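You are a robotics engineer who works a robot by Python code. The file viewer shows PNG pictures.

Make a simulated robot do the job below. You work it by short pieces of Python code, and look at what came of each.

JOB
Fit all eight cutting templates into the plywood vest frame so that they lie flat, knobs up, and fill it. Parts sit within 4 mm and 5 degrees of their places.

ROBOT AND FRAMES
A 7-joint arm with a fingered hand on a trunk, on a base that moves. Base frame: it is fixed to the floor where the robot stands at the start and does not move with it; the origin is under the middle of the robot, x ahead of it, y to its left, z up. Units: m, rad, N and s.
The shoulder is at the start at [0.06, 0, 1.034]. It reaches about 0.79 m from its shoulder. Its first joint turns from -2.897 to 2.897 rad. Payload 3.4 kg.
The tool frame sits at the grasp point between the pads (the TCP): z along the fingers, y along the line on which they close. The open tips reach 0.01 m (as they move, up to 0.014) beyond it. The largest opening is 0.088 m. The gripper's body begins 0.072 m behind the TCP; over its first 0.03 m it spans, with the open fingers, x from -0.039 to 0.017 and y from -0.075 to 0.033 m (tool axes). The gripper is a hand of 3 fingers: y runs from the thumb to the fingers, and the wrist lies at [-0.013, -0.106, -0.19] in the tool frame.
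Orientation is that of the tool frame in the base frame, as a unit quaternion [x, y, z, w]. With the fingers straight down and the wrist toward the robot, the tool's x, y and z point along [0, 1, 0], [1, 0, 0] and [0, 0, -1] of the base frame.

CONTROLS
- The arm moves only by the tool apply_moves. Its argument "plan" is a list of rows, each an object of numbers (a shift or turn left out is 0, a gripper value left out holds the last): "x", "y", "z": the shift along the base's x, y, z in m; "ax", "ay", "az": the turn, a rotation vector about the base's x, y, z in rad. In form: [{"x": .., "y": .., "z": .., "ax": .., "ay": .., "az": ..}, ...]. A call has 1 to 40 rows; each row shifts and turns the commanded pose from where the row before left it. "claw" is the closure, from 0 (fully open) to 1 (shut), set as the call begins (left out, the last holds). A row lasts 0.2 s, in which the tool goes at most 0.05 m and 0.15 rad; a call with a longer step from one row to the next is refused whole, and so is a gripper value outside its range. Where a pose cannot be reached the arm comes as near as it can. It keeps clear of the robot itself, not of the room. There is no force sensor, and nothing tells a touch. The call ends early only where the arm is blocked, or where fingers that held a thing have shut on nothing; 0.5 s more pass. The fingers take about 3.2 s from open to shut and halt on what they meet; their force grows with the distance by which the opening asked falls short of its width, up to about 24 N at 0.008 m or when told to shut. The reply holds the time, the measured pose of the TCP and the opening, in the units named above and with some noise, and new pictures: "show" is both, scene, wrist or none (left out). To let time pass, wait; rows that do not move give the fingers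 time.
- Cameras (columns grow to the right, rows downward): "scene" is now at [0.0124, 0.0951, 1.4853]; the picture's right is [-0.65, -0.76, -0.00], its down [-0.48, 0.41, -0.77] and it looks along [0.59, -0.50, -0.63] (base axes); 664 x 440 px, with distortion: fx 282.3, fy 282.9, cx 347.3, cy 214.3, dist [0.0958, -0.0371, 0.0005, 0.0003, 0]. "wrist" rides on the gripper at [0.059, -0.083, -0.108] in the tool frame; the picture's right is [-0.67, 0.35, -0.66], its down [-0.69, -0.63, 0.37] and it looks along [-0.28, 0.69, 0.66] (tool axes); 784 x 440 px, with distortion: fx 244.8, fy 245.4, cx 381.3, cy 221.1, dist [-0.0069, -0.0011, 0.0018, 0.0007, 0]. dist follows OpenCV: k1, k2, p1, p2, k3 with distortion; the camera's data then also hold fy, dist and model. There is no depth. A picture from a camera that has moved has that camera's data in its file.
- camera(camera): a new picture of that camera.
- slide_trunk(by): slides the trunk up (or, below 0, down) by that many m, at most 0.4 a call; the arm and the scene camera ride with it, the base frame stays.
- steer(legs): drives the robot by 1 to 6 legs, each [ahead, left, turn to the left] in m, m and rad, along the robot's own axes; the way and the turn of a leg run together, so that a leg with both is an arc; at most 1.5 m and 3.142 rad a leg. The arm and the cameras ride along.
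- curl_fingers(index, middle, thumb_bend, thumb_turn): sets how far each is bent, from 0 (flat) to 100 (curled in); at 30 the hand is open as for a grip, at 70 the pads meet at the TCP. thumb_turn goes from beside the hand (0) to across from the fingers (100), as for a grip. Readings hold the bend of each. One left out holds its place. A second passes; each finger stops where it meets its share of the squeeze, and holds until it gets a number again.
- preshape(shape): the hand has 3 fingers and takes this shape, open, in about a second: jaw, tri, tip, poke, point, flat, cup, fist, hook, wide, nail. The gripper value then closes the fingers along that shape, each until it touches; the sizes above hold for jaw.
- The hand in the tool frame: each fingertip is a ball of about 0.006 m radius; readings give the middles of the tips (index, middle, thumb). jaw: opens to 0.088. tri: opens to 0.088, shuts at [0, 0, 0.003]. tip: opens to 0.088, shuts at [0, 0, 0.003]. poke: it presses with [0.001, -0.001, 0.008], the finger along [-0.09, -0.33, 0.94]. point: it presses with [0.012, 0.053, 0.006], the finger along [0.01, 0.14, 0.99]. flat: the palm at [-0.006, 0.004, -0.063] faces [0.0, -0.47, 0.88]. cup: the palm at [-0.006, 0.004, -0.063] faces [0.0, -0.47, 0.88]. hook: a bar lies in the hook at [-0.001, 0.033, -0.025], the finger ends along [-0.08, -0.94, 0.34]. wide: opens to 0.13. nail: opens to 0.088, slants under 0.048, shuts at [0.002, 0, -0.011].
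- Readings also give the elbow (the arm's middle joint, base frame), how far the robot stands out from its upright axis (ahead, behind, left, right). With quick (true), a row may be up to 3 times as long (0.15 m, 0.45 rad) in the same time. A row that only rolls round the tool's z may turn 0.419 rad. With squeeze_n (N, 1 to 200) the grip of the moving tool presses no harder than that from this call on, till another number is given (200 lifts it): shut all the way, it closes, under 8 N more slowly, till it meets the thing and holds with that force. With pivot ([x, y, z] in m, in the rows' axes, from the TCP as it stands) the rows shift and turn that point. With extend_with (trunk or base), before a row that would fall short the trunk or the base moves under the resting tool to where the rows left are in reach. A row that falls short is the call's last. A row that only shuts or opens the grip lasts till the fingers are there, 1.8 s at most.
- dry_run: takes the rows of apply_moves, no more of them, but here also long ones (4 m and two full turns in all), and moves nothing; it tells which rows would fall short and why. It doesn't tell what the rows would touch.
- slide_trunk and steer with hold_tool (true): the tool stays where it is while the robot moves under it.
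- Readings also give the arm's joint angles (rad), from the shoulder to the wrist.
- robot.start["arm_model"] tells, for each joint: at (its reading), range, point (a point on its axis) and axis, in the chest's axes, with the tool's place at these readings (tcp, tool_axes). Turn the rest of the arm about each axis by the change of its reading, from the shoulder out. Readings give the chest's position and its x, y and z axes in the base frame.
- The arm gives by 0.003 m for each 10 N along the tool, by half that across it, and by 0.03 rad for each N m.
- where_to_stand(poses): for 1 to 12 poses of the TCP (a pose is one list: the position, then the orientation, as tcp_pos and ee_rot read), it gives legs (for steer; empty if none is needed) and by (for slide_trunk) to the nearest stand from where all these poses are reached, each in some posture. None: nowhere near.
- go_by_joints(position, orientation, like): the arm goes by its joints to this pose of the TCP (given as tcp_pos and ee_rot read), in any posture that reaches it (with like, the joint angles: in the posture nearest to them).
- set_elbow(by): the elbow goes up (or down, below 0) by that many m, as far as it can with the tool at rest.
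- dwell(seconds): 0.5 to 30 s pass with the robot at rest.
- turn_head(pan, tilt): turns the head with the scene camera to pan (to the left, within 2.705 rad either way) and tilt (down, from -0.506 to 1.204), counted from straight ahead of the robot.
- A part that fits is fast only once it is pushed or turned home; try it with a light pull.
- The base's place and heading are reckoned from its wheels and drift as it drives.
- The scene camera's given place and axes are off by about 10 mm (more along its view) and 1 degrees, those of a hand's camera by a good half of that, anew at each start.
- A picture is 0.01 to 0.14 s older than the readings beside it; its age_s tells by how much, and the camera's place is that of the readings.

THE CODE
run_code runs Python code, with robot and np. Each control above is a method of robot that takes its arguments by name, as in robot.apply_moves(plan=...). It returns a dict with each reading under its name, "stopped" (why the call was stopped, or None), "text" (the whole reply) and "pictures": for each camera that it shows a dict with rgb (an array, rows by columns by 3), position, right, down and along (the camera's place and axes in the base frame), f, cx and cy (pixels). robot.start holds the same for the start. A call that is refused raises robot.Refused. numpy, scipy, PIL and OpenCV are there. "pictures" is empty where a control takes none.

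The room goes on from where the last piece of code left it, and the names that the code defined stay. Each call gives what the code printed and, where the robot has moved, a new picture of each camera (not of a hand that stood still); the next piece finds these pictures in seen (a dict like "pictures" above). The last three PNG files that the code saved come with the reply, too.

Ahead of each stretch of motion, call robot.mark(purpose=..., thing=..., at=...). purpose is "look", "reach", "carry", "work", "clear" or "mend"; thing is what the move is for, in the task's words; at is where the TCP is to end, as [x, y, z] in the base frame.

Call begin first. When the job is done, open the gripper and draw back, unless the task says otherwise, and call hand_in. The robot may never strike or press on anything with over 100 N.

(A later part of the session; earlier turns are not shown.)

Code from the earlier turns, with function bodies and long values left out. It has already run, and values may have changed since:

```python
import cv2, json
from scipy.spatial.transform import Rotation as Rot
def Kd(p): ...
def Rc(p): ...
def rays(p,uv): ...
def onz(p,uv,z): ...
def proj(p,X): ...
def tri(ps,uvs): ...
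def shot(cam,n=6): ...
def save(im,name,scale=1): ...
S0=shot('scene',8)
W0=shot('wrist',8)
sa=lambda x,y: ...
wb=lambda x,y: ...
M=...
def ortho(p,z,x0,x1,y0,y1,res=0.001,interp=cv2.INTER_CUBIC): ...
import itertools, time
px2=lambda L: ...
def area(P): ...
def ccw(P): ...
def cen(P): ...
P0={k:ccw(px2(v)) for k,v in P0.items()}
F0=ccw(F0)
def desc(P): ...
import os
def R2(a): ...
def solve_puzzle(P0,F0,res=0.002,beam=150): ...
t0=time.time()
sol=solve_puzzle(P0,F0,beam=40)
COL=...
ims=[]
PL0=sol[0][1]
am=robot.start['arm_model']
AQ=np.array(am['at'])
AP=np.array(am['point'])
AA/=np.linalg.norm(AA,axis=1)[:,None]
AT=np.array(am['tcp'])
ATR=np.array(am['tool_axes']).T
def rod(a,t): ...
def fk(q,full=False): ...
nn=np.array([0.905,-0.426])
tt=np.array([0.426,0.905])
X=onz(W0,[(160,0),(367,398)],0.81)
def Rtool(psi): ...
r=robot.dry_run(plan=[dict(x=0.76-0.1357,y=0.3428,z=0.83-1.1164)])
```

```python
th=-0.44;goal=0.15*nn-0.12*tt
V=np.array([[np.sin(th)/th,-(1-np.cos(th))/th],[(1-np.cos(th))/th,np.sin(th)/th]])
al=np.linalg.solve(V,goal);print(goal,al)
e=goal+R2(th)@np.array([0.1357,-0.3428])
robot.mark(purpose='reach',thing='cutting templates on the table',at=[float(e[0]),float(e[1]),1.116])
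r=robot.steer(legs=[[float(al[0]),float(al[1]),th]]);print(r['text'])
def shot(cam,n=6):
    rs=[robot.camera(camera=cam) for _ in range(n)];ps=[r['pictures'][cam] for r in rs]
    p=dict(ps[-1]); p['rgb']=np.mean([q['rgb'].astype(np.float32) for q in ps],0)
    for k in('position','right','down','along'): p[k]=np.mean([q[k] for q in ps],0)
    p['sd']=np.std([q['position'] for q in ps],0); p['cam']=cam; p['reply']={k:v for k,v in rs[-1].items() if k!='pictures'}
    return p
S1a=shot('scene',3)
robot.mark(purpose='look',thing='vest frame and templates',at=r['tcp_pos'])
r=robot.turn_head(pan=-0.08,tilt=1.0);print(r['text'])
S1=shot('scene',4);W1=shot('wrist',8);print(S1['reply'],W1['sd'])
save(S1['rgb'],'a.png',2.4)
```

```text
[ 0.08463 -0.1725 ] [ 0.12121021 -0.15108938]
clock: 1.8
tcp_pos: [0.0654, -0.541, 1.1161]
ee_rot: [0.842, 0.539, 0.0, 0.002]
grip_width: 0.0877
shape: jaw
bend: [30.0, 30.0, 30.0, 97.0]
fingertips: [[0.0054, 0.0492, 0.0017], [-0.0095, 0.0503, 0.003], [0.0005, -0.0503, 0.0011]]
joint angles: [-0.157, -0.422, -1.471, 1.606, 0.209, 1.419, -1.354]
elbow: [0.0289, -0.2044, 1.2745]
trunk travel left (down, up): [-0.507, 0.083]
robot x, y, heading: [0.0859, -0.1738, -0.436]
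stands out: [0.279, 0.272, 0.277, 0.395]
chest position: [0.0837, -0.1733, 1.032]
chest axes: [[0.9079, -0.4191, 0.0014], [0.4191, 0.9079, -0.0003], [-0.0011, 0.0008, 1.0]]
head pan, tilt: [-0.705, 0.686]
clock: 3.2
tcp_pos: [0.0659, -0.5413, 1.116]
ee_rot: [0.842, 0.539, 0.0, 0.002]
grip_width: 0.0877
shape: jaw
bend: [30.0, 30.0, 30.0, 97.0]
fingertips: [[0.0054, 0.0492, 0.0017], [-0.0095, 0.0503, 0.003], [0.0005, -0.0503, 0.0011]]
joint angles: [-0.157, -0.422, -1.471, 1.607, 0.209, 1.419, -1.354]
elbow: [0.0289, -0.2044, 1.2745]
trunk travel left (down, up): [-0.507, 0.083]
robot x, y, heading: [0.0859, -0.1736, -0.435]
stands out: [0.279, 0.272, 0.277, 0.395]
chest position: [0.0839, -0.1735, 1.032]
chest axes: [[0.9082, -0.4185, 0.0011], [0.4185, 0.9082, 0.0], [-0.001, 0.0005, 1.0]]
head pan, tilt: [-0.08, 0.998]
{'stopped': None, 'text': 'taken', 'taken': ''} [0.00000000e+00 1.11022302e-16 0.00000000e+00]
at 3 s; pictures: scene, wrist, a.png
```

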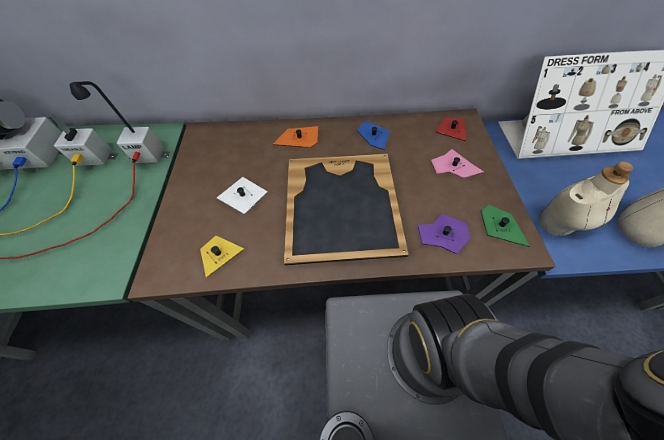

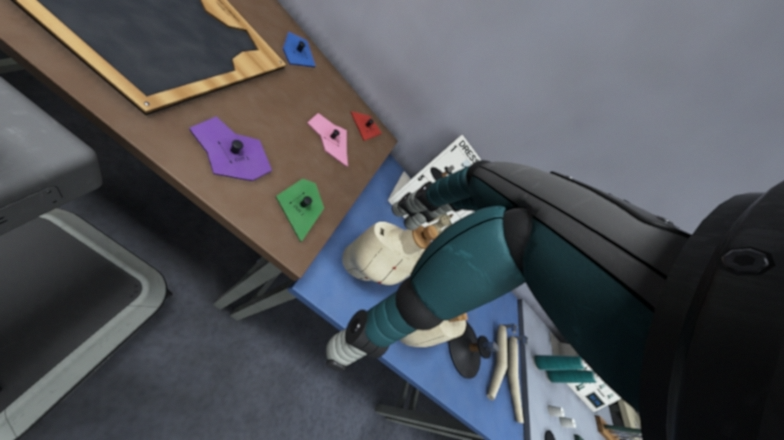

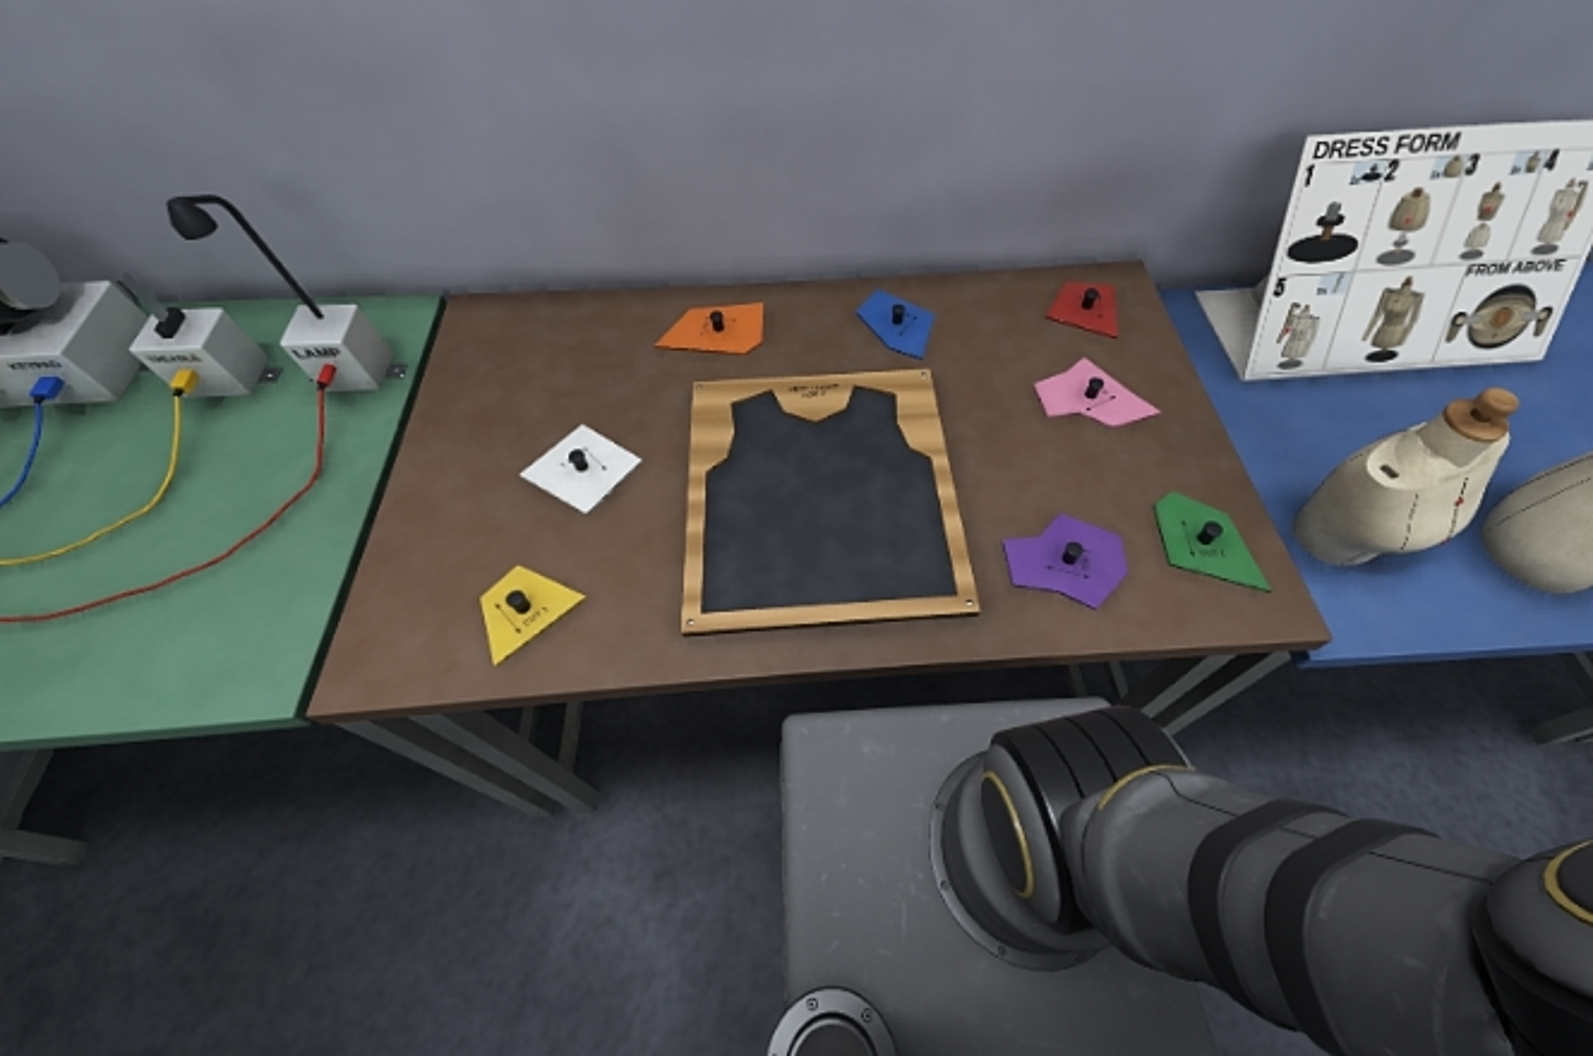

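```python
from scipy.spatial.transform import Slerp
from scipy.interpolate import CubicSpline
print(tri([S1,W1],[(1074/2.4,548/2.4),(237,146)]), onz(S1,[(1069/2.4,559/2.4)],0.815))
LAST=r; LOG=[]
def cur(): return np.array(LAST['tcp_pos']),Rot.from_quat(LAST['ee_rot']).as_matrix()
def bez(C,u):
    C=[np.array(c,float) for c in C];u=np.asarray(u)[:,None]
    Q=[c[None]*np.ones_like(u) for c in C]
    while len(Q)>1: Q=[a*(1-u)+b*u for a,b in zip(Q[:-1],Q[1:])]
    return Q[0]
def mkrows(ctrl,rv,vmax=0.04,wmax=0.13,nmin=2,rwin=(0,1),tilt=None):
    # smooth bezier path through control points; rv total rotation vector (may exceed pi)
    D=bez(ctrl,np.linspace(0,1,400));s=np.r_[0,np.cumsum(np.linalg.norm(np.diff(D,axis=0),axis=1))]+np.linspace(0,1e-9,400)
    for n in range(nmin,41):
        t=(np.arange(n)+.5)/n;ramp=min(0.5,max(0.2,2.5/n));v=np.minimum(1,np.minimum(t,1-t)/ramp);u=np.r_[0,np.cumsum(v)];u/=u[-1]
        P=np.c_[[np.interp(u*s[-1],s,D[:,i]) for i in range(3)]].T
        w=np.clip((u-rwin[0])/(rwin[1]-rwin[0]),0,1)
        dP=np.diff(P,axis=0);dW=np.diff(w)[:,None]*np.array(rv)[None]
        if np.linalg.norm(dP,axis=1).max()<=vmax and np.linalg.norm(dW,axis=1).max()<=wmax: break
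    if tilt is not None:
        Rs=[Rot.from_rotvec(np.array(tilt)*a)*Rot.from_rotvec(np.array(rv)*a) for a in w]
        dW=np.array([(b*a.inv()).as_rotvec() for a,b in zip(Rs[:-1],Rs[1:])])
    return [dict(x=float(p[0]),y=float(p[1]),z=float(p[2]),ax=float(a[0]),ay=float(a[1]),az=float(a[2])) for p,a in zip(dP,dW)]
def yaw(R): return np.arctan2(R[1,1]-R[0,0],R[0,1]+R[1,0])
def wrap(a): return (a+np.pi)%(2*np.pi)-np.pi
def plan_to(p1,R1,via=(),turn=None,**kw):
    p0,R0=cur();d=wrap(yaw(R1)-yaw(R0))
    if turn is not None: d=turn+wrap(d-turn)
    tilt=Rot.from_matrix(R1@(Rot.from_rotvec([0,0,d]).as_matrix()@R0).T).as_rotvec()
    return mkrows([p0,*via,p1],[0,0,d],tilt=tilt,**kw)
def run(rows,**kw):
    global LAST
    r=robot.apply_moves(plan=rows,**kw);LAST=r;LOG.append((rows,kw,{k:v for k,v in r.items() if k!='pictures'}))
    print({k:r[k] for k in r if k not in('text','pictures','chest axes','head pan, tilt','stands out','shape','trunk travel left (down, up)')})
    return r
def wshot(n=12):
    p=shot('wrist',n);p['tcp'],p['R']=cur();p['tips']=np.array(LAST['fingertips']);p['read']={k:v for k,v in LAST.items() if k!='pictures'};return p
for p,rr in((W0,robot.start),(W1,LAST)):
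    p['tcp']=np.array(rr['tcp_pos']);p['R']=Rot.from_quat(rr['ee_rot']).as_matrix();p['tips']=np.array(rr['fingertips']);p['cam']='wrist'
S0['cam']='scene'
tgt=np.array([0.335,-0.448,0.96])
rows=plan_to(tgt,Rtool(np.radians(25)),via=[[0.27,-0.49,1.08]])
print(len(rows),robot.dry_run(plan=rows)['text'])
robot.mark(purpose='reach',thing='purple template',at=[0.348,-0.442,0.832])
run(rows,claw=0.45)
W2=wshot();save(W2['rgb'],'a.png',2)
```

```text
(array([ 0.35746366, -0.45277186,  0.8049115 ]), [np.float64(0.0064253839565561015), np.float64(0.006425383956556196)]) [[ 0.35171275 -0.43837612  0.815     ]]
11 every row is in reach
fingertips at the last pose, as now bent (base frame): [[0.377, -0.423, 0.959], [0.384, -0.435, 0.958], [0.289, -0.469, 0.96]]
{'stopped': None, 'clock': 6.1, 'tcp_pos': [0.333, -0.4468, 0.9594], 'ee_rot': [0.536, 0.844, 0.002, -0.001], 'grip_width': 0.0478, 'bend': [48.0, 48.0, 49.0, 100.0], 'fingertips': [[0.005, 0.0297, 0.0029], [-0.0087, 0.0297, 0.003], [0.0002, -0.0307, 0.0031]], 'joint angles': [-0.974, -0.237, -1.691, 2.115, 0.475, 1.065, -1.833], 'elbow': [0.0987, -0.2625, 1.2884], "joints allow a turn about the tool's z of": [0.0, -2.443], 'robot x, y, heading': [0.0859, -0.1736, -0.435], 'chest position': [0.0838, -0.1742, 1.0333]}
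at 6 s; pictures: scene, wrist, a.png
```

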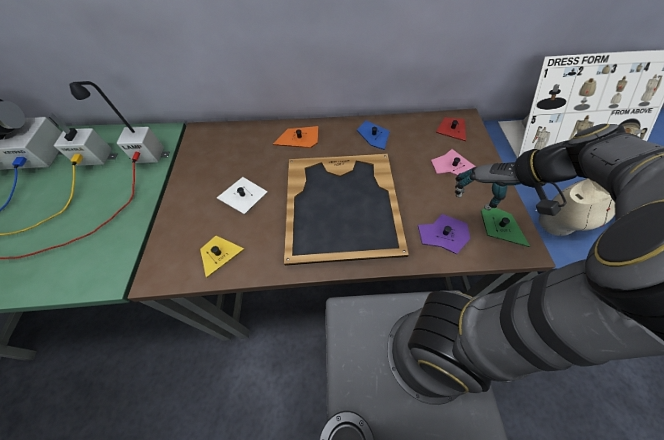

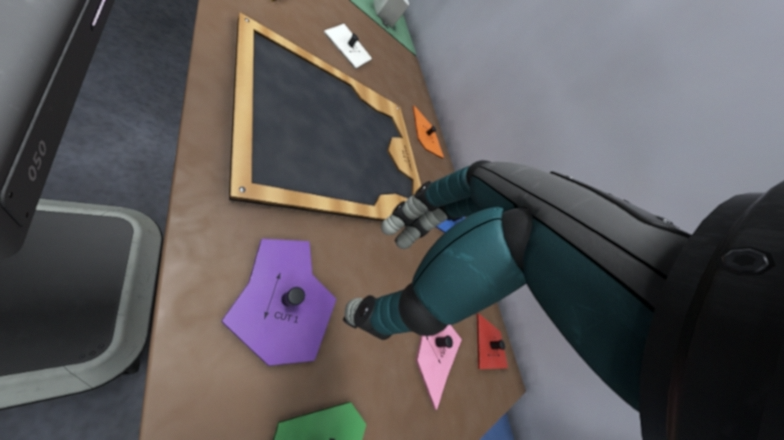

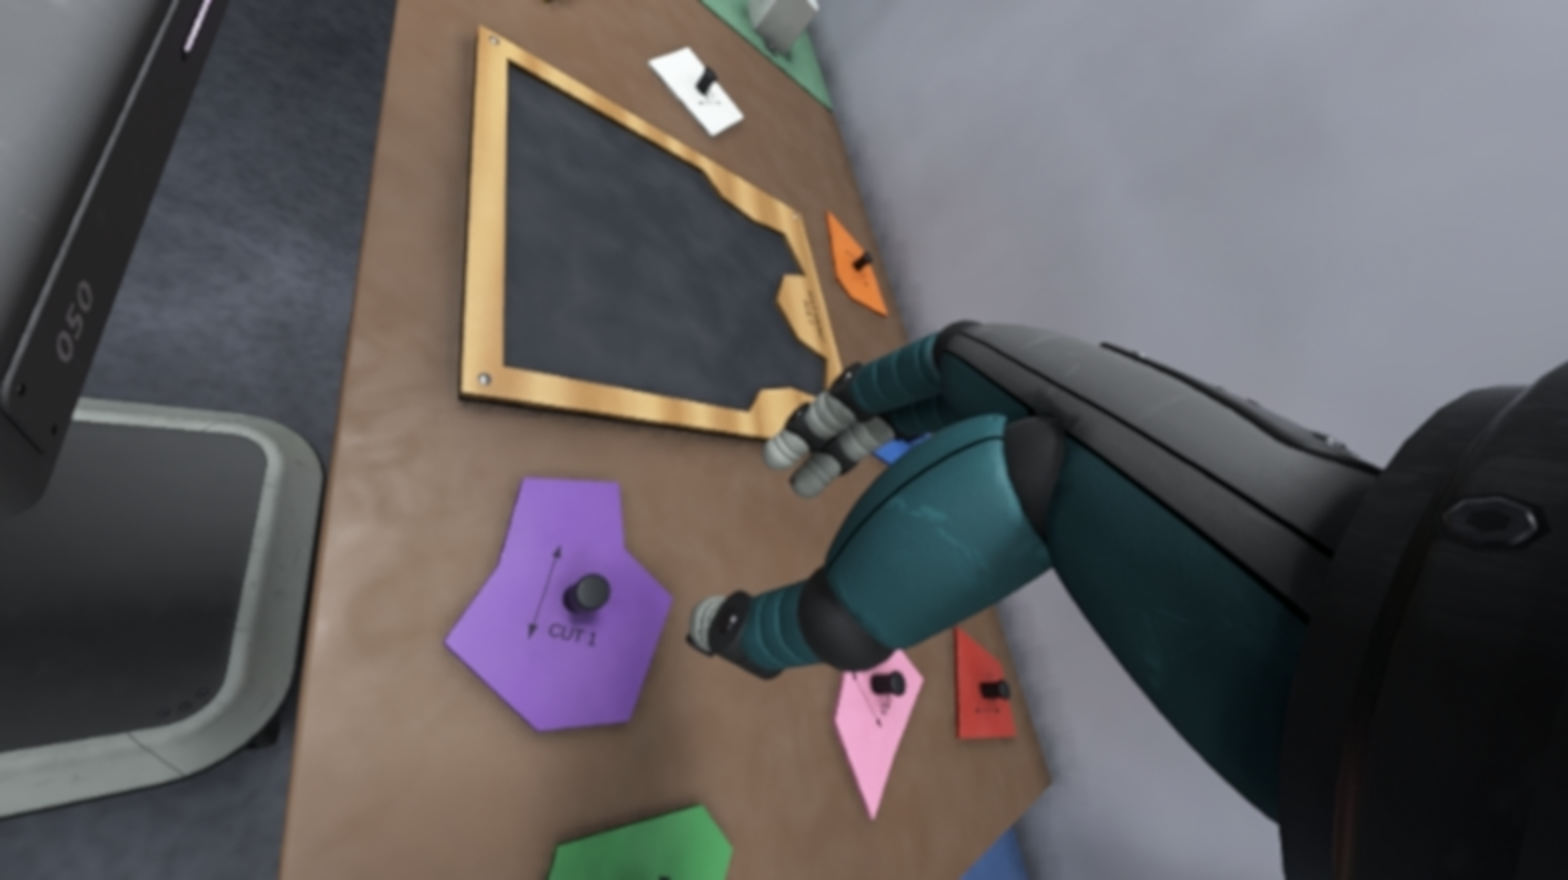

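```python
W2=wshot(24);S2=shot('scene',3)
save(W2['rgb'][170:380,210:400],'a.png',5)
save(np.hstack([W2['rgb'][305:385,420:520],W2['rgb'][10:90,305:405]]),'b.png',7)
print(LAST['text'])
```

```text
clock: 6.1
tcp_pos: [0.333, -0.4468, 0.9594]
ee_rot: [0.536, 0.844, 0.002, -0.001]
grip_width: 0.0478
shape: jaw
bend: [48.0, 48.0, 49.0, 100.0]
fingertips: [[0.005, 0.0297, 0.0029], [-0.0087, 0.0297, 0.003], [0.0002, -0.0307, 0.0031]]
joint angles: [-0.974, -0.237, -1.691, 2.115, 0.475, 1.065, -1.833]
elbow: [0.0987, -0.2625, 1.2884]
joints allow a turn about the tool's z of: [0.0, -2.443]
trunk travel left (down, up): [-0.507, 0.083]
robot x, y, heading: [0.0859, -0.1736, -0.435]
stands out: [0.391, 0.272, 0.277, 0.291]
chest position: [0.0838, -0.1742, 1.0333]
chest axes: [[0.9082, -0.4185, 0.0006], [0.4185, 0.9082, -0.0002], [-0.0005, 0.0004, 1.0]]
head pan, tilt: [-0.079, 0.998]
at 6 s; pictures: a.png, b.png
```

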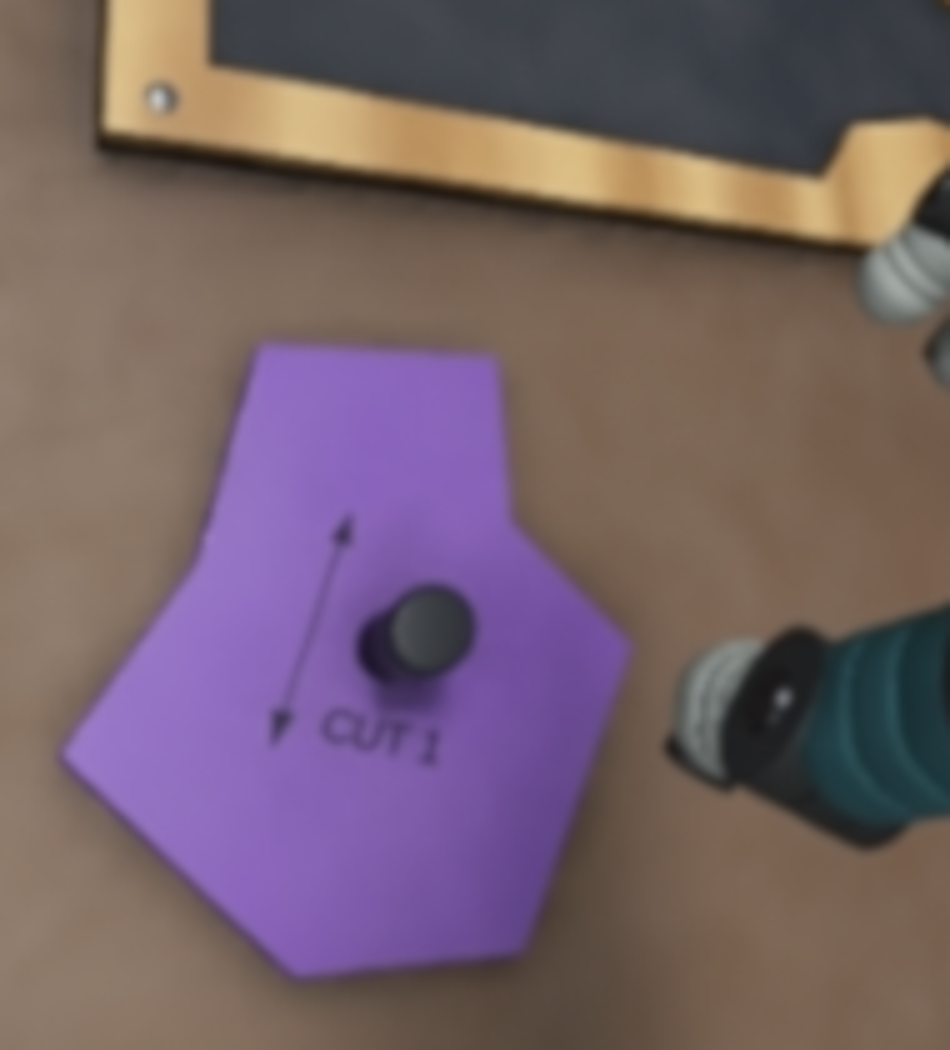

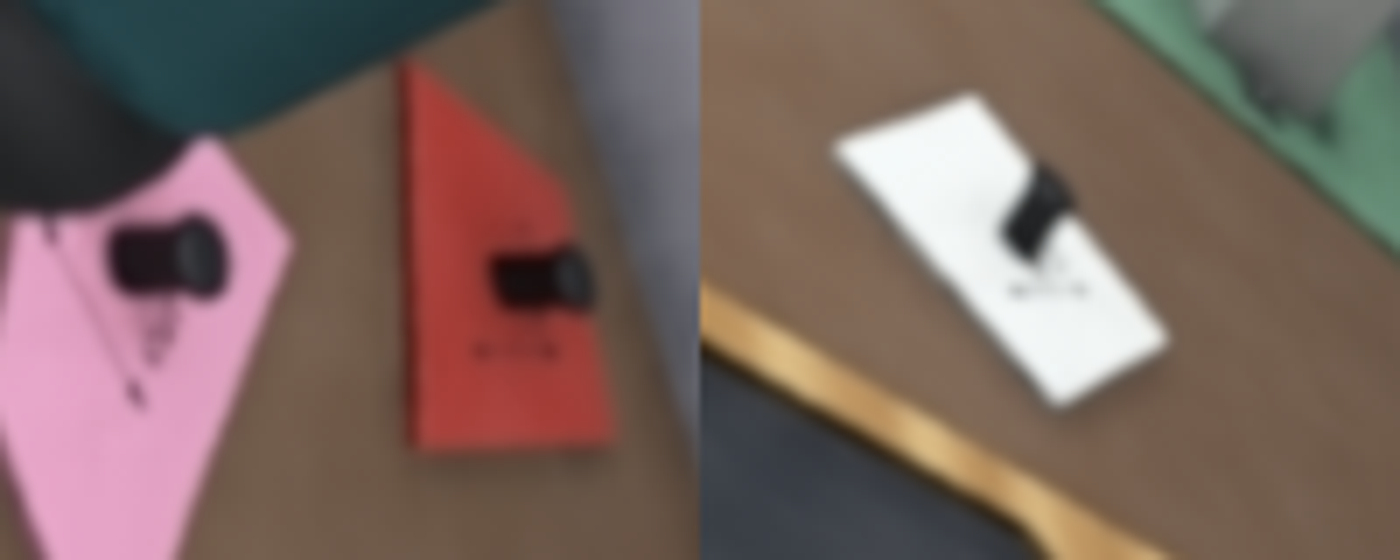

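```python
src=r'''
from scipy.special import ndtr
from scipy.ndimage import map_coordinates
import scipy.linalg
def expm3(v):
    t=np.sqrt(v[0]*v[0]+v[1]*v[1]+v[2]*v[2])
    return np.eye(3) if t<1e-12 else rod(np.asarray(v)/t,t)
def Rz(a): c,s=np.cos(a),np.sin(a);return np.array([[c,-s,0],[s,c,0],[0,0,1.]])
PIV=np.array([0.55,-0.25,0])
def addpar(n,v,sig,mean=None):
    Par[n]=np.array(v,float).ravel();Pri[n]=((Par[n].copy() if mean is None else np.array(mean,float).ravel()),np.ones(Par[n].size)*sig)
def standT(st,R,t):
    if st=='A': return R,t
    s=Par['st'+st];Q=Rz(s[2]);return Q@R,Q@(t-PIV)+PIV+np.array([s[0],s[1],0])
def toolpose(v):
    n=Par['n'+v['id']];return standT(v['st'],expm3(n[3:])@v['R'],v['tcp']+n[:3])
def campose(v):
    c=Par['cam'+v['cam']]
    if v['cam']=='wrist':
        R,t=toolpose(v);return R@MR@expm3(c[3:]),t+R@(MT+MR@c[:3])
    n=Par['n'+v['id']];R=v['Rc'];return standT(v['st'],expm3(n[3:])@R@expm3(c[3:]),v['position']+R@c[:3]+n[:3])
def objpose(v,state):
    if state=='F': return np.eye(3),np.array([0,0,Par['zf'][0]])
    s=Par[state]
    if state[0]=='T': return Rz(s[2]),np.array([s[0],s[1],Par['zp'][0]])
    if state[0]=='Q': return Rz(s[2]),np.array([s[0],s[1],Par['zq'][0]])
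    if state[0]=='X': return expm3([s[3],s[4],0])@Rz(s[5]),s[:3]
    R,t=toolpose(v if v['cam']=='wrist' else v['w']);R=R@R0T   # hand frame: x along tool y, z up
    return R@expm3([s[3],s[4],0])@Rz(s[5]),t+R@s[:3]
R0T=Rtool(0).T
def verts(v,o,state):
    R,t=objpose(v,state);P=Par['P'+o].reshape(-1,2);return P@R[:,:2].T+t,R
def pj(v,X,cp=None):
    R,t=cp or campose(v);c=(np.asarray(X).reshape(-1,3)-t)@R
    z=np.maximum(c[:,2],1e-4);x=c[:,0]/z;y=c[:,1]/z;k1,k2,p1,p2,k3=v['dist'];r=x*x+y*y
    f=1+k1*r+k2*r*r;ic=Par['in'+v['cam']]
    uv=np.c_[v['f']*(1+ic[0])*(x*f+2*p1*x*y+p2*(r+2*x*x))+v['cx']+ic[1],v['fy']*(1+ic[0])*(y*f+p1*(r+2*y*y)+2*p2*x*y)+v['cy']+ic[2]]
    uv[r>(4 if v['cam']=='wrist' else 2.2)]=-1e3
    return uv
def raysv(v,uv):
    ic=Par['in'+v['cam']];R,t=campose(v);q=dict(v);q['f']=v['f']*(1+ic[0]);q['fy']=v['fy']*(1+ic[0]);q['cx']=v['cx']+ic[1];q['cy']=v['cy']+ic[2]
    q['right'],q['down'],q['along']=R.T;q['position']=t;return q
def onzv(v,uv,z): return onz(raysv(v,uv),uv,z)
REF=dict(yellow=(225,200,55),white=(230,232,232),orange=(225,115,40),blue=(50,90,175),red=(165,50,45),pink=(225,150,190),green=(60,140,70),purple=(125,75,175),Fi=(200,160,100),Fo=(200,160,100))
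def colok(c,o):
    ang={k:np.degrees(np.arccos(np.clip(c@np.array(r)/np.linalg.norm(c)/np.linalg.norm(r),-1,1))) for k,r in REF.items()}
    b=np.linalg.norm(c)/np.linalg.norm(REF[o])
    return ang[o]<(5 if o=='white' else 14) and ang[o]<=min(ang.values())+2 and b>(0.55 if o=='white' else 0.4)
HB=np.array([(784,175),(725,190),(690,228),(600,175),(540,160),(470,155),(440,215),(408,280),(400,330),(440,340),(530,290),(560,350),(635,420),(635,440),(784,440)])
def mask(v):
    m=np.zeros(v['rgb'].shape[:2],np.uint8);I=lambda a:tuple(int(round(x)) for x in a)
    if v['cam']=='wrist':
        cv2.fillPoly(m,[HB.astype(np.int32)],1);R,t=toolpose(v);T=pj(v,v['tips']@R.T+t)
        for a,b,c in((T[0],(425,198),(475,178)),(T[1],(440,215),(475,200))):
            b=np.array(b)*0.6+0.4*(a+(28,-32));cv2.line(m,I(a),I(b),1,34);cv2.line(m,I(b),c,1,42)
        cv2.line(m,I(T[2]),I(T[2]+(22,8)),1,42);cv2.line(m,I(T[2]+(28,4)),(430,305),1,60)
    for o,s in v['objs']:
        if s=='F': continue
        R,t=objpose(v,s);k=np.r_[Par['K'+o],0];a=np.linspace(0,6.28,12)
        C=np.vstack([np.c_[0.0115*np.cos(a),0.0115*np.sin(a),np.full(12,h)]+k for h in(0,0.028)])@R.T+t;uv=pj(v,C)
        if uv.min()>-500: cv2.fillConvexPoly(m,cv2.convexHull(np.round(uv).astype(np.int32)),1)
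    for poly in v.get('xm',[]): cv2.fillPoly(m,[np.array(poly,np.int32)],1)
    return m
TH=dict(Fi=0.005,Fo=0.008);THP=0.005;KS=0.28
def fitprof(u,I,ss,gs,w,sg):
    S,G=np.meshgrid(ss,gs,indexing='ij');S=S.ravel()[:,None];G=G.ravel()[:,None]
    a=ndtr((u-S)/sg);b=ndtr((u-S-np.minimum(G,w))/sg);c=ndtr((u-S-G)/sg)
    B1=1-a+KS*(a-b);D=(b-c)*32.
    a11=(B1*B1).sum(1);a12=(B1*c).sum(1);a22=(c*c).sum(1)+1e-3
    r1=B1@I-(B1*D).sum(1)[:,None];r2=c@I-(c*D).sum(1)[:,None];det=(a11*a22-a12**2)[:,None]
    c1=(a22[:,None]*r1-a12[:,None]*r2)/det;c2=(a11[:,None]*r2-a12[:,None]*r1)/det
    E=(I*I).sum()-2*D@I.sum(1)+3*(D*D).sum(1)-(c1*r1).sum(1)-(c2*r2).sum(1)
    E=E+1e6*((c2.max(1)>270)|(c2.min(1)<-5))
    i=np.argmin(E);return S[i,0],G[i,0],c1[i],c2[i],np.sqrt(max(E[i],0)/I.size)
def measure(v,S=2.0,only=None):
    m=mask(v);im=v['rgb'];H,Wd=m.shape;cp=campose(v);wr=v['cam']=='wrist';sg=SG[v['cam']];hw=3.5 if wr else 2.75
    if only is None or 'M' not in v: v['M']={}
    for o,state in v['objs']:
        if only and o not in only: continue
        X,R=verts(v,o,state);out=[]
        for i in range(len(X)):
            A,B=X[i],X[(i+1)%len(X)];L=np.linalg.norm(B-A);d=(B-A)/L;N=np.cross(d,R[:,2])*(-1 if o=='Fi' else 1)
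            ts=np.linspace(0,1,80);uv=pj(v,A+ts[:,None]*(B-A),cp);ok=(uv[:,0]>-20)&(uv[:,0]<Wd+20)&(uv[:,1]>-20)&(uv[:,1]<H+20)
            if ok.sum()<3: continue
            ts=ts[ok];uv=uv[ok];sl=np.r_[0,np.cumsum(np.linalg.norm(np.diff(uv,axis=0),axis=1))];mg=3.0 if wr else 1.8
            if sl[-1]<2*mg+2: continue
            ns=max(1,int(round((sl[-1]-2*mg)/(9 if wr else 7))));bs=np.linspace(mg,sl[-1]-mg,ns+1)
            for j in range(ns):
                t=np.interp(np.linspace(bs[j],bs[j+1],13),sl,ts);P=A+t[:,None]*(B-A);p=pj(v,P,cp)
                e=p[-1]-p[0];e/=np.linalg.norm(e);n=np.array([e[1],-e[0]]);q=pj(v,[P[6]+N*0.001,P[6]-R[:,2]*TH.get(o,THP)],cp)-p[6]
                sc=q[0]@n
                if sc<0: n=-n;sc=-sc
                if sc*(22 if o[0]=='F' else 30)<hw+1.5: continue
                w=max(0,q[1]@n)
                if w>12: continue
                u=np.arange(-S-hw-1,S+hw+w+1.01,0.25);G=p[:,None,:]+u[None,:,None]*n
                Gx=G[...,0].astype(np.float32);Gy=G[...,1].astype(np.float32)
                bad=cv2.remap(m,Gx,Gy,cv2.INTER_NEAREST,borderMode=cv2.BORDER_CONSTANT,borderValue=1).max(0)>0
                if bad[np.abs(u)<=S].all(): continue
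                I=cv2.remap(im,Gx,Gy,cv2.INTER_LINEAR,borderMode=cv2.BORDER_REPLICATE).mean(0).astype(float)
                g=np.linalg.norm(np.gradient(I,axis=0),axis=1);k=int((2.2 if wr else 1.5)/0.25)
                cand=[a for a in range(k,len(u)-1) if abs(u[a])<=S+0.3 and g[a]>=g[a-1] and g[a]>=g[a+1] and g[a]>2.5 and colok(I[a-k],o)]
                if not cand: continue
                gm=max(g[a] for a in cand);s0=u[[a for a in cand if g[a]>0.45*gm][0]]
                sel=(u>s0-hw)&(u<s0+hw+min(w,3))
                if bad[sel].any(): continue
                s,gp,c1,c2,rms=fitprof(u[sel],I[sel],s0+np.arange(-1.2,1.21,0.2),np.arange(0,hw+min(w,3)+0.1,0.4),w,sg)
                s,gp,c1,c2,rms=fitprof(u[sel],I[sel],s+np.arange(-.24,.25,0.04),np.clip(gp+np.arange(-.4,.41,0.1),0,None),w,sg)
                con=np.linalg.norm(I[sel]-c1,axis=1).max()
                if not colok(c1,o) or con<30 or rms>(0.035 if wr else 0.07)*con: continue
                sig=np.sqrt((0.15 if wr else 0.2)**2+(0.15*min(w,2.5))**2)*np.sqrt(max(1,7/(bs[j+1]-bs[j])))
                out.append([i,t[6],*n,(p[6]+s*n)@n,sig,*(p[6]+s*n),w,gp,rms/con,sc])
        if out: v['M'][(o,state)]=np.array(out)
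        else: v['M'].pop((o,state),None)
def resid(v,o,state,M):
    X,_=verts(v,o,state);i=M[:,0].astype(int);P=X[i]+(X[(i+1)%len(X)]-X[i])*M[:,1:2]
    b=Par['b'+v['cam']]
    return ((pj(v,P)*M[:,2:4]).sum(1)+b[0]+b[1]*np.minimum(M[:,8],2)-M[:,4])/M[:,5]
def blocks(views):
    for v in views:
        base=['cam'+v['cam'],'in'+v['cam'],'n'+v['id']]+(['st'+v['st']] if v['st']!='A' else [])
        for (o,s),M in v.get('M',{}).items():
            d=base+['P'+o,'b'+v['cam']]+({'F':['zf'],'T':[s,'zp'],'Q':[s,'zq'],'X':[s],'H':[s]+(['n'+v['w']['id']] if 'w' in v else [])}[s[0]])
            yield (lambda v=v,o=o,s=s,M=M:resid(v,o,s,M)),d,True
def solve(views,free=None,it=5,c=2.0,extra=(),cov=False):
    B=list(blocks(views))+list(extra)
    names=sorted({n for _,d,_ in B for n in d if (free is None or free(n))})
    off={};k=0
    for n in names: off[n]=k;k+=Par[n].size
    B=[b for b in B if any(n in off for n in b[1])]
    for _ in range(it):
        Hh=np.zeros((k,k));g=np.zeros(k);allr=[]
        for n in names:
            sl=np.arange(off[n],off[n]+Par[n].size);w=1/Pri[n][1]**2;Hh[sl,sl]+=w;g[sl]+=w*(Par[n]-Pri[n][0])
        for f,d,rob in B:
            r=f();J=[];ix=[]
            for n in d:
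                if n not in off: continue
                for j in range(Par[n].size):
                    Par[n][j]+=1e-6;J.append((f()-r)*1e6);Par[n][j]-=1e-6;ix.append(off[n]+j)
            J=np.array(J);w=1/(1+(r/c)**2) if rob else np.ones(len(r));Hh[np.ix_(ix,ix)]+=(J*w)@J.T;g[ix]+=(J*w)@r
            if rob: allr.append(r)
        D=1/np.sqrt(np.diag(Hh));dx=-D*np.linalg.solve(Hh*D*D[:,None],g*D)
        for n in names: Par[n]+=dx[off[n]:off[n]+Par[n].size]
    C=np.sqrt(np.diag(np.linalg.inv(Hh*D*D[:,None])))*D
    for n in names: SD[n]=C[off[n]:off[n]+Par[n].size]
    r=np.concatenate(allr) if allr else np.zeros(1);return len(r),round(float(np.median(np.abs(r))*1.48),2),round(float((np.abs(r)>3).mean()),3)
def addview(v,id,st,objs):
    v['id']=id;v['st']=st;v['objs']=list(objs);v['Rc']=Rc(v);v['rgb']=v['rgb'].astype(np.float32)
    if v['cam']=='wrist':
        v['R']=v['Rc']@MR.T;addpar('n'+id,np.zeros(6),np.r_[[0.0005]*3,[0.002]*3])
    else: addpar('n'+id,np.zeros(6),np.r_[[0.0007]*3,[0.0015]*3])
    VW[id]=v
def overlay(v,name,box=None,sc=3,extra=(),gain=1,pts=True):
    x0,y0,x1,y1=box or (0,0,v['rgb'].shape[1],440)
    im=np.clip(cv2.resize(v['rgb'][y0:y1,x0:x1]*gain,None,fx=sc,fy=sc,interpolation=cv2.INTER_CUBIC),0,255).astype(np.uint8)
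    f=lambda uv:np.round(((uv-[x0,y0]+.5)*sc-.5)*16).astype(np.int32)
    def poly(X,col):
        D=np.vstack([X[i]+np.linspace(0,1,12)[:,None]*(X[(i+1)%len(X)]-X[i]) for i in range(len(X))]);uv=pj(v,D)
        for a,b in zip(uv[:-1],uv[1:]):
            if min(a.min(),b.min())>-500: cv2.line(im,tuple(map(int,f(a))),tuple(map(int,f(b))),col,1,cv2.LINE_AA,4)
    for o,s in v['objs']: poly(verts(v,o,s)[0],(0,255,255))
    for X in extra: poly(X,(255,255,0))
    if pts:
        for (o,s),M in v.get('M',{}).items():
            r=resid(v,o,s,M)
            for p,e in zip(f(M[:,6:8]),r): cv2.circle(im,tuple(map(int,p)),32,(0,255,0) if abs(e)<3 else (255,0,0),-1,cv2.LINE_AA,4)
    if name: save(im,name)
    return im
'''
open('ba.py','w').write(src);exec(src)
SG=dict(wrist=1.05,scene=0.5)
Ws=[W0,W1,W2]
MR=Rot.from_matrix([w['R'].T@Rc(w) for w in Ws]).mean().as_matrix()
print([ (MR@Rc(w).T@(w['position']-w['tcp'])).round(4) for w in Ws],[Rot.from_matrix(MR.T@w['R'].T@Rc(w)).as_rotvec().round(4) for w in Ws])
MT=np.mean([MR@Rc(w).T@(w['position']-w['tcp']) for w in Ws],0)
Par={};Pri={};SD={};VW={}
addpar('camscene',np.zeros(6),np.r_[.01,.01,.02,[0.02]*3]);addpar('camwrist',np.zeros(6),np.r_[.006,.006,.01,[0.012]*3])
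addpar('inscene',np.zeros(3),np.r_[.004,1,1]);addpar('inwrist',np.zeros(3),np.r_[.004,1,1])
addpar('bscene',[0,0],0.15);addpar('bwrist',[0,0],0.1)
addpar('st0',np.zeros(3),np.r_[.01,.01,.015]);addpar('zp',[0.813],0.02);addpar('zf',[0.817],0.02);addpar('zq',[0.817],0.02)
addpar('PFi',F0,0.02);addpar('PFo',ccw(px2([(393,626),(543,307),(823,436),(672,754)])),0.02)
NAMES=list(P0)
for k,P in P0.items():
    c=cen(P);addpar('P'+k,P-c,0.005);addpar('T'+k,[*c,0],np.r_[.03,.03,.05]);addpar('K'+k,[0,0],0.01)
STATE={k:'T'+k for k in NAMES}
def objs(): return [('Fi','F'),('Fo','F')]+list(STATE.items())
for v,i,st in((S0,'S0','0'),(W0,'W0','0'),(S1a,'S1a','A'),(S1,'S1','A'),(W1,'W1','A'),(W2,'W2','A')): addview(v,i,st,objs())
# rough start from hand-picked points
def nearest(o,xy):
    X,_=verts(S0,o,'F' if o[0]=='F' else 'T'+o);return int(np.argmin(np.linalg.norm(X[:,:2]-xy,axis=1)))
PTS=[]
def pt(v,o,uv):
    xy=onz(v,[uv],0.812)[0,:2];i=nearest(o,xy);s='F' if o[0]=='F' else 'T'+o
    PTS.append((lambda:(pj(v,verts(v,o,s)[0][i])[0]-uv)/1.0,['cam'+v['cam'],'n'+v['id'],'P'+o]+(['zf'] if s=='F' else [s,'zp'])+(['st0'] if v['st']=='0' else []),True))
for (a,b),o in zip(M[2:],['Fo','Fo','yellow','yellow','white','white','white','orange','purple','purple']): pt(S0,o,np.array(sa(*a)));pt(W0,o,np.array(wb(*b)))
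for o,a in [('Fo',(682,632)),('Fo',(979,611)),('Fo',(930,369)),('Fo',(694,382)),('yellow',(494,665)),('yellow',(586,596)),('white',(520,474)),('white',(642,460)),('orange',(655,347)),('purple',(1004,539)),('purple',(1097,607)),('green',(1272,590)),('pink',(1161,410)),('red',(1118,337)),('red',(1046,316))]: pt(S1,o,np.array(a)/2.4-.3)
for o,a in [('Fo',(462,392)),('Fo',(479,25)),('white',(648,63)),('white',(744,117)),('orange',(827,211)),('purple',(619,483)),('purple',(444,641)),('pink',(873,821)),('red',(958,738)),('red',(956,627))]: pt(W2,o,np.array(a)/2-.25)
for o,a in [('Fo',(145,111)),('Fo',(285,66)),('green',(302,241)),('pink',(348,166))]: pt(W1,o,np.array(a,float))
for o,a in [('Fo',(501,617)),('Fo',(931,518)),('green',(1298,437)),('pink',(1109,248)),('red',(1034,173))]: pt(S0,o,np.array(sa(*a)))
print(solve([],extra=PTS,it=8,c=5))
np.set_printoptions(precision=4,suppress=True,linewidth=160)
t0=time.time()
for S,c in((5,8),(3,4),(2,2)):
    for v in VW.values(): measure(v,S)
    print(solve(VW.values(),c=c,it=4),time.time()-t0)
for n in Par:
    if n[0] not in 'PK' and n in SD: print(n,Par[n],SD[n])
overlay(W2,'a.png',(190,0,540,440),3);overlay(S1,'b.png',(180,100,550,290),4)
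```

```text
[array([ 0.0613, -0.0849, -0.1072]), array([ 0.0589, -0.0851, -0.1069]), array([ 0.0569, -0.0814, -0.1087])] [array([ 0.0013, -0.0008,  0.0026]), array([-0.0005,  0.0002, -0.0015]), array([-0.0008,  0.0006, -0.0012])]
(108, 0.3, 0.0)
(952, 0.36, 0.008) 1.3879947662353516
(1010, 0.33, 0.002) 2.7995121479034424
(1005, 0.34, 0.002) 4.198423147201538
camscene [ 0.0032  0.015  -0.0148  0.     -0.0043 -0.0088] [0.0016 0.0028 0.0038 0.0026 0.0033 0.0033]
camwrist [-0.0016  0.0053  0.0022 -0.005  -0.0036  0.0055] [0.0024 0.002  0.0029 0.0035 0.0032 0.0031]
inscene [ 0.0012 -0.3133 -0.4817] [0.0022 0.2656 0.6292]
inwrist [ 0.0008  0.0004 -0.5126] [0.0025 0.5851 0.4405]
bscene [ 0.0762 -0.052 ] [0.0324 0.0523]
bwrist [0.3166 0.0617] [0.0411 0.0434]
st0 [0.0007 0.0008 0.0016] [0.001  0.0011 0.0014]
zp [0.7847] [0.0039]
zf [0.7922] [0.0039]
Tyellow [0.5827 0.1025 0.01  ] [0.0037 0.0036 0.0327]
Twhite [ 0.7354 -0.0095  0.0079] [0.004  0.0038 0.0289]
Torange [ 0.8817 -0.2538 -0.0063] [0.0042 0.0043 0.0289]
Tblue [ 0.7723 -0.4856  0.0059] [0.0039 0.0041 0.0314]
Tred [ 0.6634 -0.7398  0.0033] [0.0041 0.0045 0.0327]
Tpink [ 0.5259 -0.6338  0.0066] [0.0032 0.0034 0.0264]
Tgreen [ 0.2953 -0.5998  0.0152] [0.003 0.003 0.029]
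Tpurple [ 0.3458 -0.4504  0.0094] [0.0025 0.0025 0.0249]
nS0 [ 0.0001 -0.0004 -0.0003 -0.0006  0.0005 -0.    ] [0.0006 0.0006 0.0006 0.001  0.001  0.0012]
nW0 [-0.0001  0.0002 -0.0005 -0.0011  0.0003  0.0001] [0.0005 0.0005 0.0004 0.0013 0.0013 0.0015]
nS1a [ 0.0007  0.0001 -0.0002 -0.     -0.0001  0.0001] [0.0006 0.0006 0.0006 0.001  0.0011 0.001 ]
nS1 [-0.0006 -0.0002  0.0006  0.0007 -0.0003 -0.0003] [0.0006 0.0006 0.0006 0.0012 0.0011 0.001 ]
nW1 [-0.0003 -0.0001  0.0002  0.0004 -0.0003 -0.0005] [0.0005 0.0005 0.0004 0.0014 0.0013 0.0013]
nW2 [0.0002 0.0001 0.0003 0.0007 0.0003 0.0002] [0.0005 0.0005 0.0005 0.0013 0.0013 0.0013]
at 6 s; pictures: a.png, b.png
```

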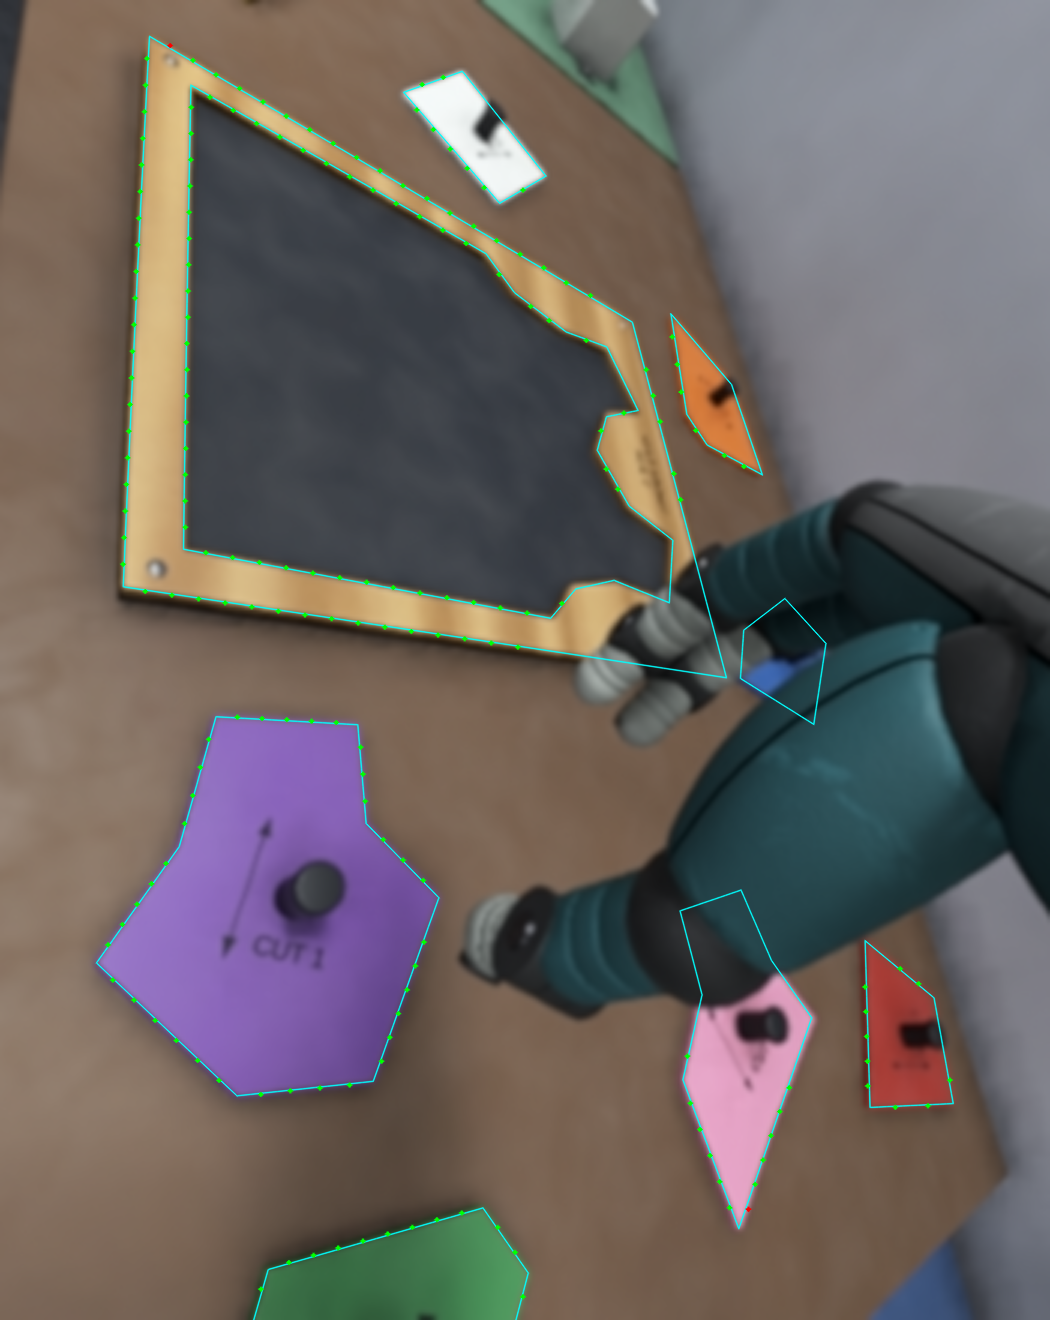

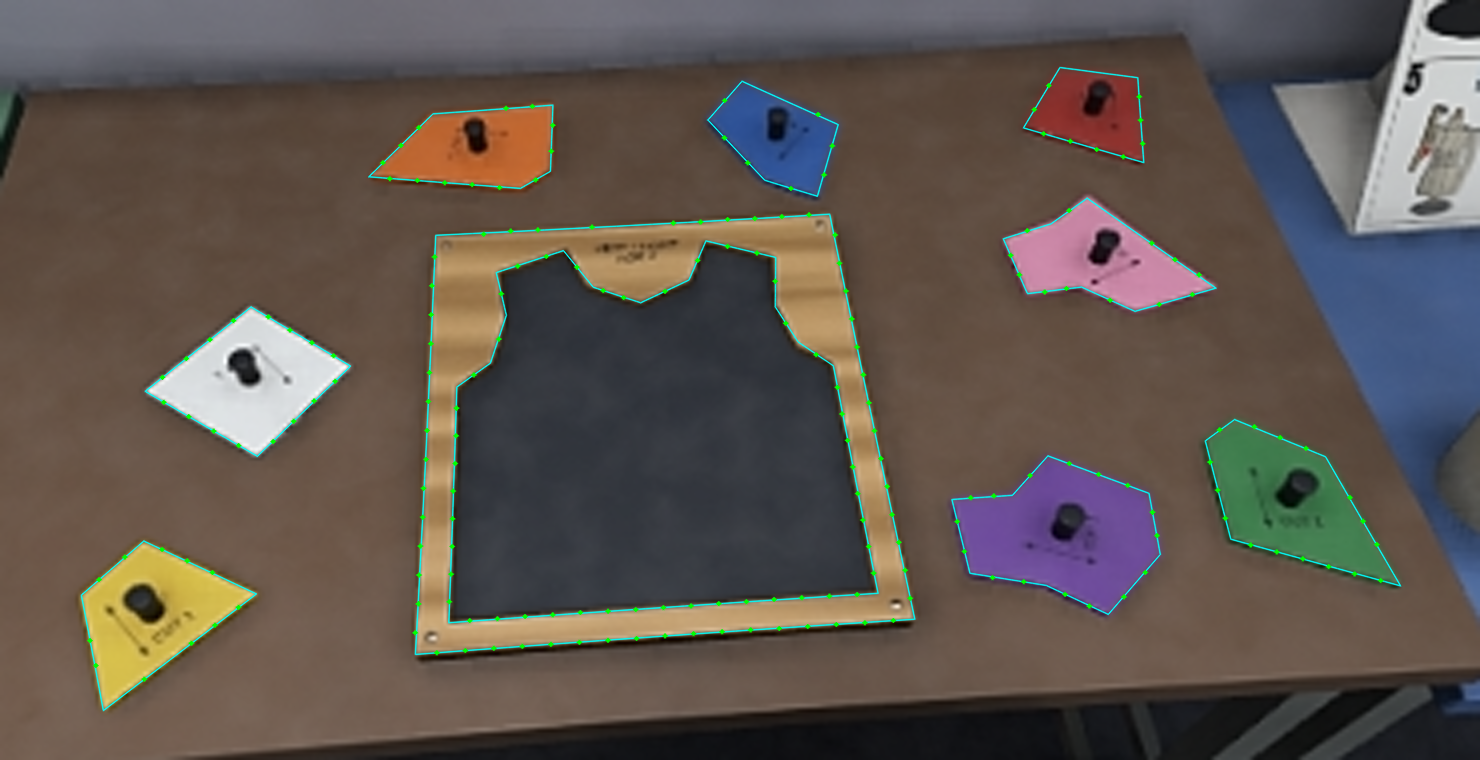

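```python
def fkw(rr):
    p,R=fk(np.array(rr['joint angles']));C=np.array(rr['chest axes']).T;return C@p+rr['chest position'],C@R
W0['read']={k:v for k,v in robot.start.items() if k!='pictures'};W1['read']={k:v for k,v in r.items() if k!='pictures'}
def cmp(w):
    p,R=fkw(w['read']);print(w['id'],'fk-tcp',(p-w['read']['tcp_pos'])*1000,'rot',Rot.from_matrix(R@w['R'].T).as_rotvec()*1000,'cam-fk',w['R'].T@(w['position']-p)*1000,'cam-tcp',w['R'].T@(w['position']-w['read']['tcp_pos'])*1000)
for w in Ws: cmp(w)
print(robot.start['pictures']['wrist']['position'],W0['position'],seen['wrist']['position'],W2['position'])
print(r['pictures']['scene']['position'],S1['position'],S2['position'],seen['scene']['position'])
def circ(c,r,n=16): a=np.linspace(0,2*np.pi,n,endpoint=False);return np.array(c)+np.c_[r*np.cos(a),r*np.sin(a),0*a]
def cenw(v,o,s):
    R,t=objpose(v,s);return R[:,:2]@cen(Par['P'+o].reshape(-1,2))+t
ims=[]
for v,o in((W2,'purple'),(W2,'pink'),(W2,'red'),(W1,'green'),(W1,'purple'),(W0,'yellow')):
    c=cenw(v,o,'T'+o);u=pj(v,c+[0,0,0.012])[0].astype(int);u=np.maximum(u,20)
    ims.append(overlay(v,None,(u[0]-20,u[1]-20,u[0]+20,u[1]+20),12,extra=[circ(c,0.008),circ(c+[0,0,0.026],0.0095)],gain=1.5))
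save(np.vstack([np.hstack(ims[:3]),np.hstack(ims[3:])]),'a.png')
ims=[]
for v in (W1,W2):
    R,t=toolpose(v);Rcam,pc=campose(v);ex=[]
    for T in v['tips']@R.T+t:
        d=(T-pc)/np.linalg.norm(T-pc);a=np.cross(d,[0,0,1]);a/=np.linalg.norm(a);b=np.cross(d,a);an=np.linspace(0,2*np.pi,16,endpoint=False)
        ex.append(T+0.006*(np.cos(an)[:,None]*a+np.sin(an)[:,None]*b))
    ims.append(overlay(v,None,(310,180,450,380),5,extra=ex))
save(np.hstack(ims),'b.png')
```

```text
W0 fk-tcp [0.7963 2.1547 0.421 ] rot [ 0.9194  1.6981 -0.8643] cam-fk [  59.1457  -85.664  -106.7768] cam-tcp [  61.3002  -84.8678 -107.1989]
W1 fk-tcp [ 0.2168  0.8898 -0.7913] rot [ 3.6257  0.6267 -1.5565] cam-fk [  58.037   -84.9566 -107.7301] cam-tcp [  58.9387  -85.1339 -106.9425]
W2 fk-tcp [ 1.8308 -0.6563  0.7718] rot [ 2.0066  2.0819 -2.6057] cam-fk [  58.278   -82.7307 -107.9435] cam-tcp [  56.9074  -81.3513 -108.716 ]
[ 0.0506 -0.2813  1.2233] [ 0.0506 -0.2813  1.2233] [ 0.2351 -0.4302  1.0681] [ 0.2351 -0.4302  1.0681]
[ 0.1629 -0.0432  1.4578] [ 0.1629 -0.0432  1.4578] [ 0.1636 -0.0433  1.4578] [ 0.1636 -0.0433  1.4578]
at 6 s; pictures: a.png, b.png
```

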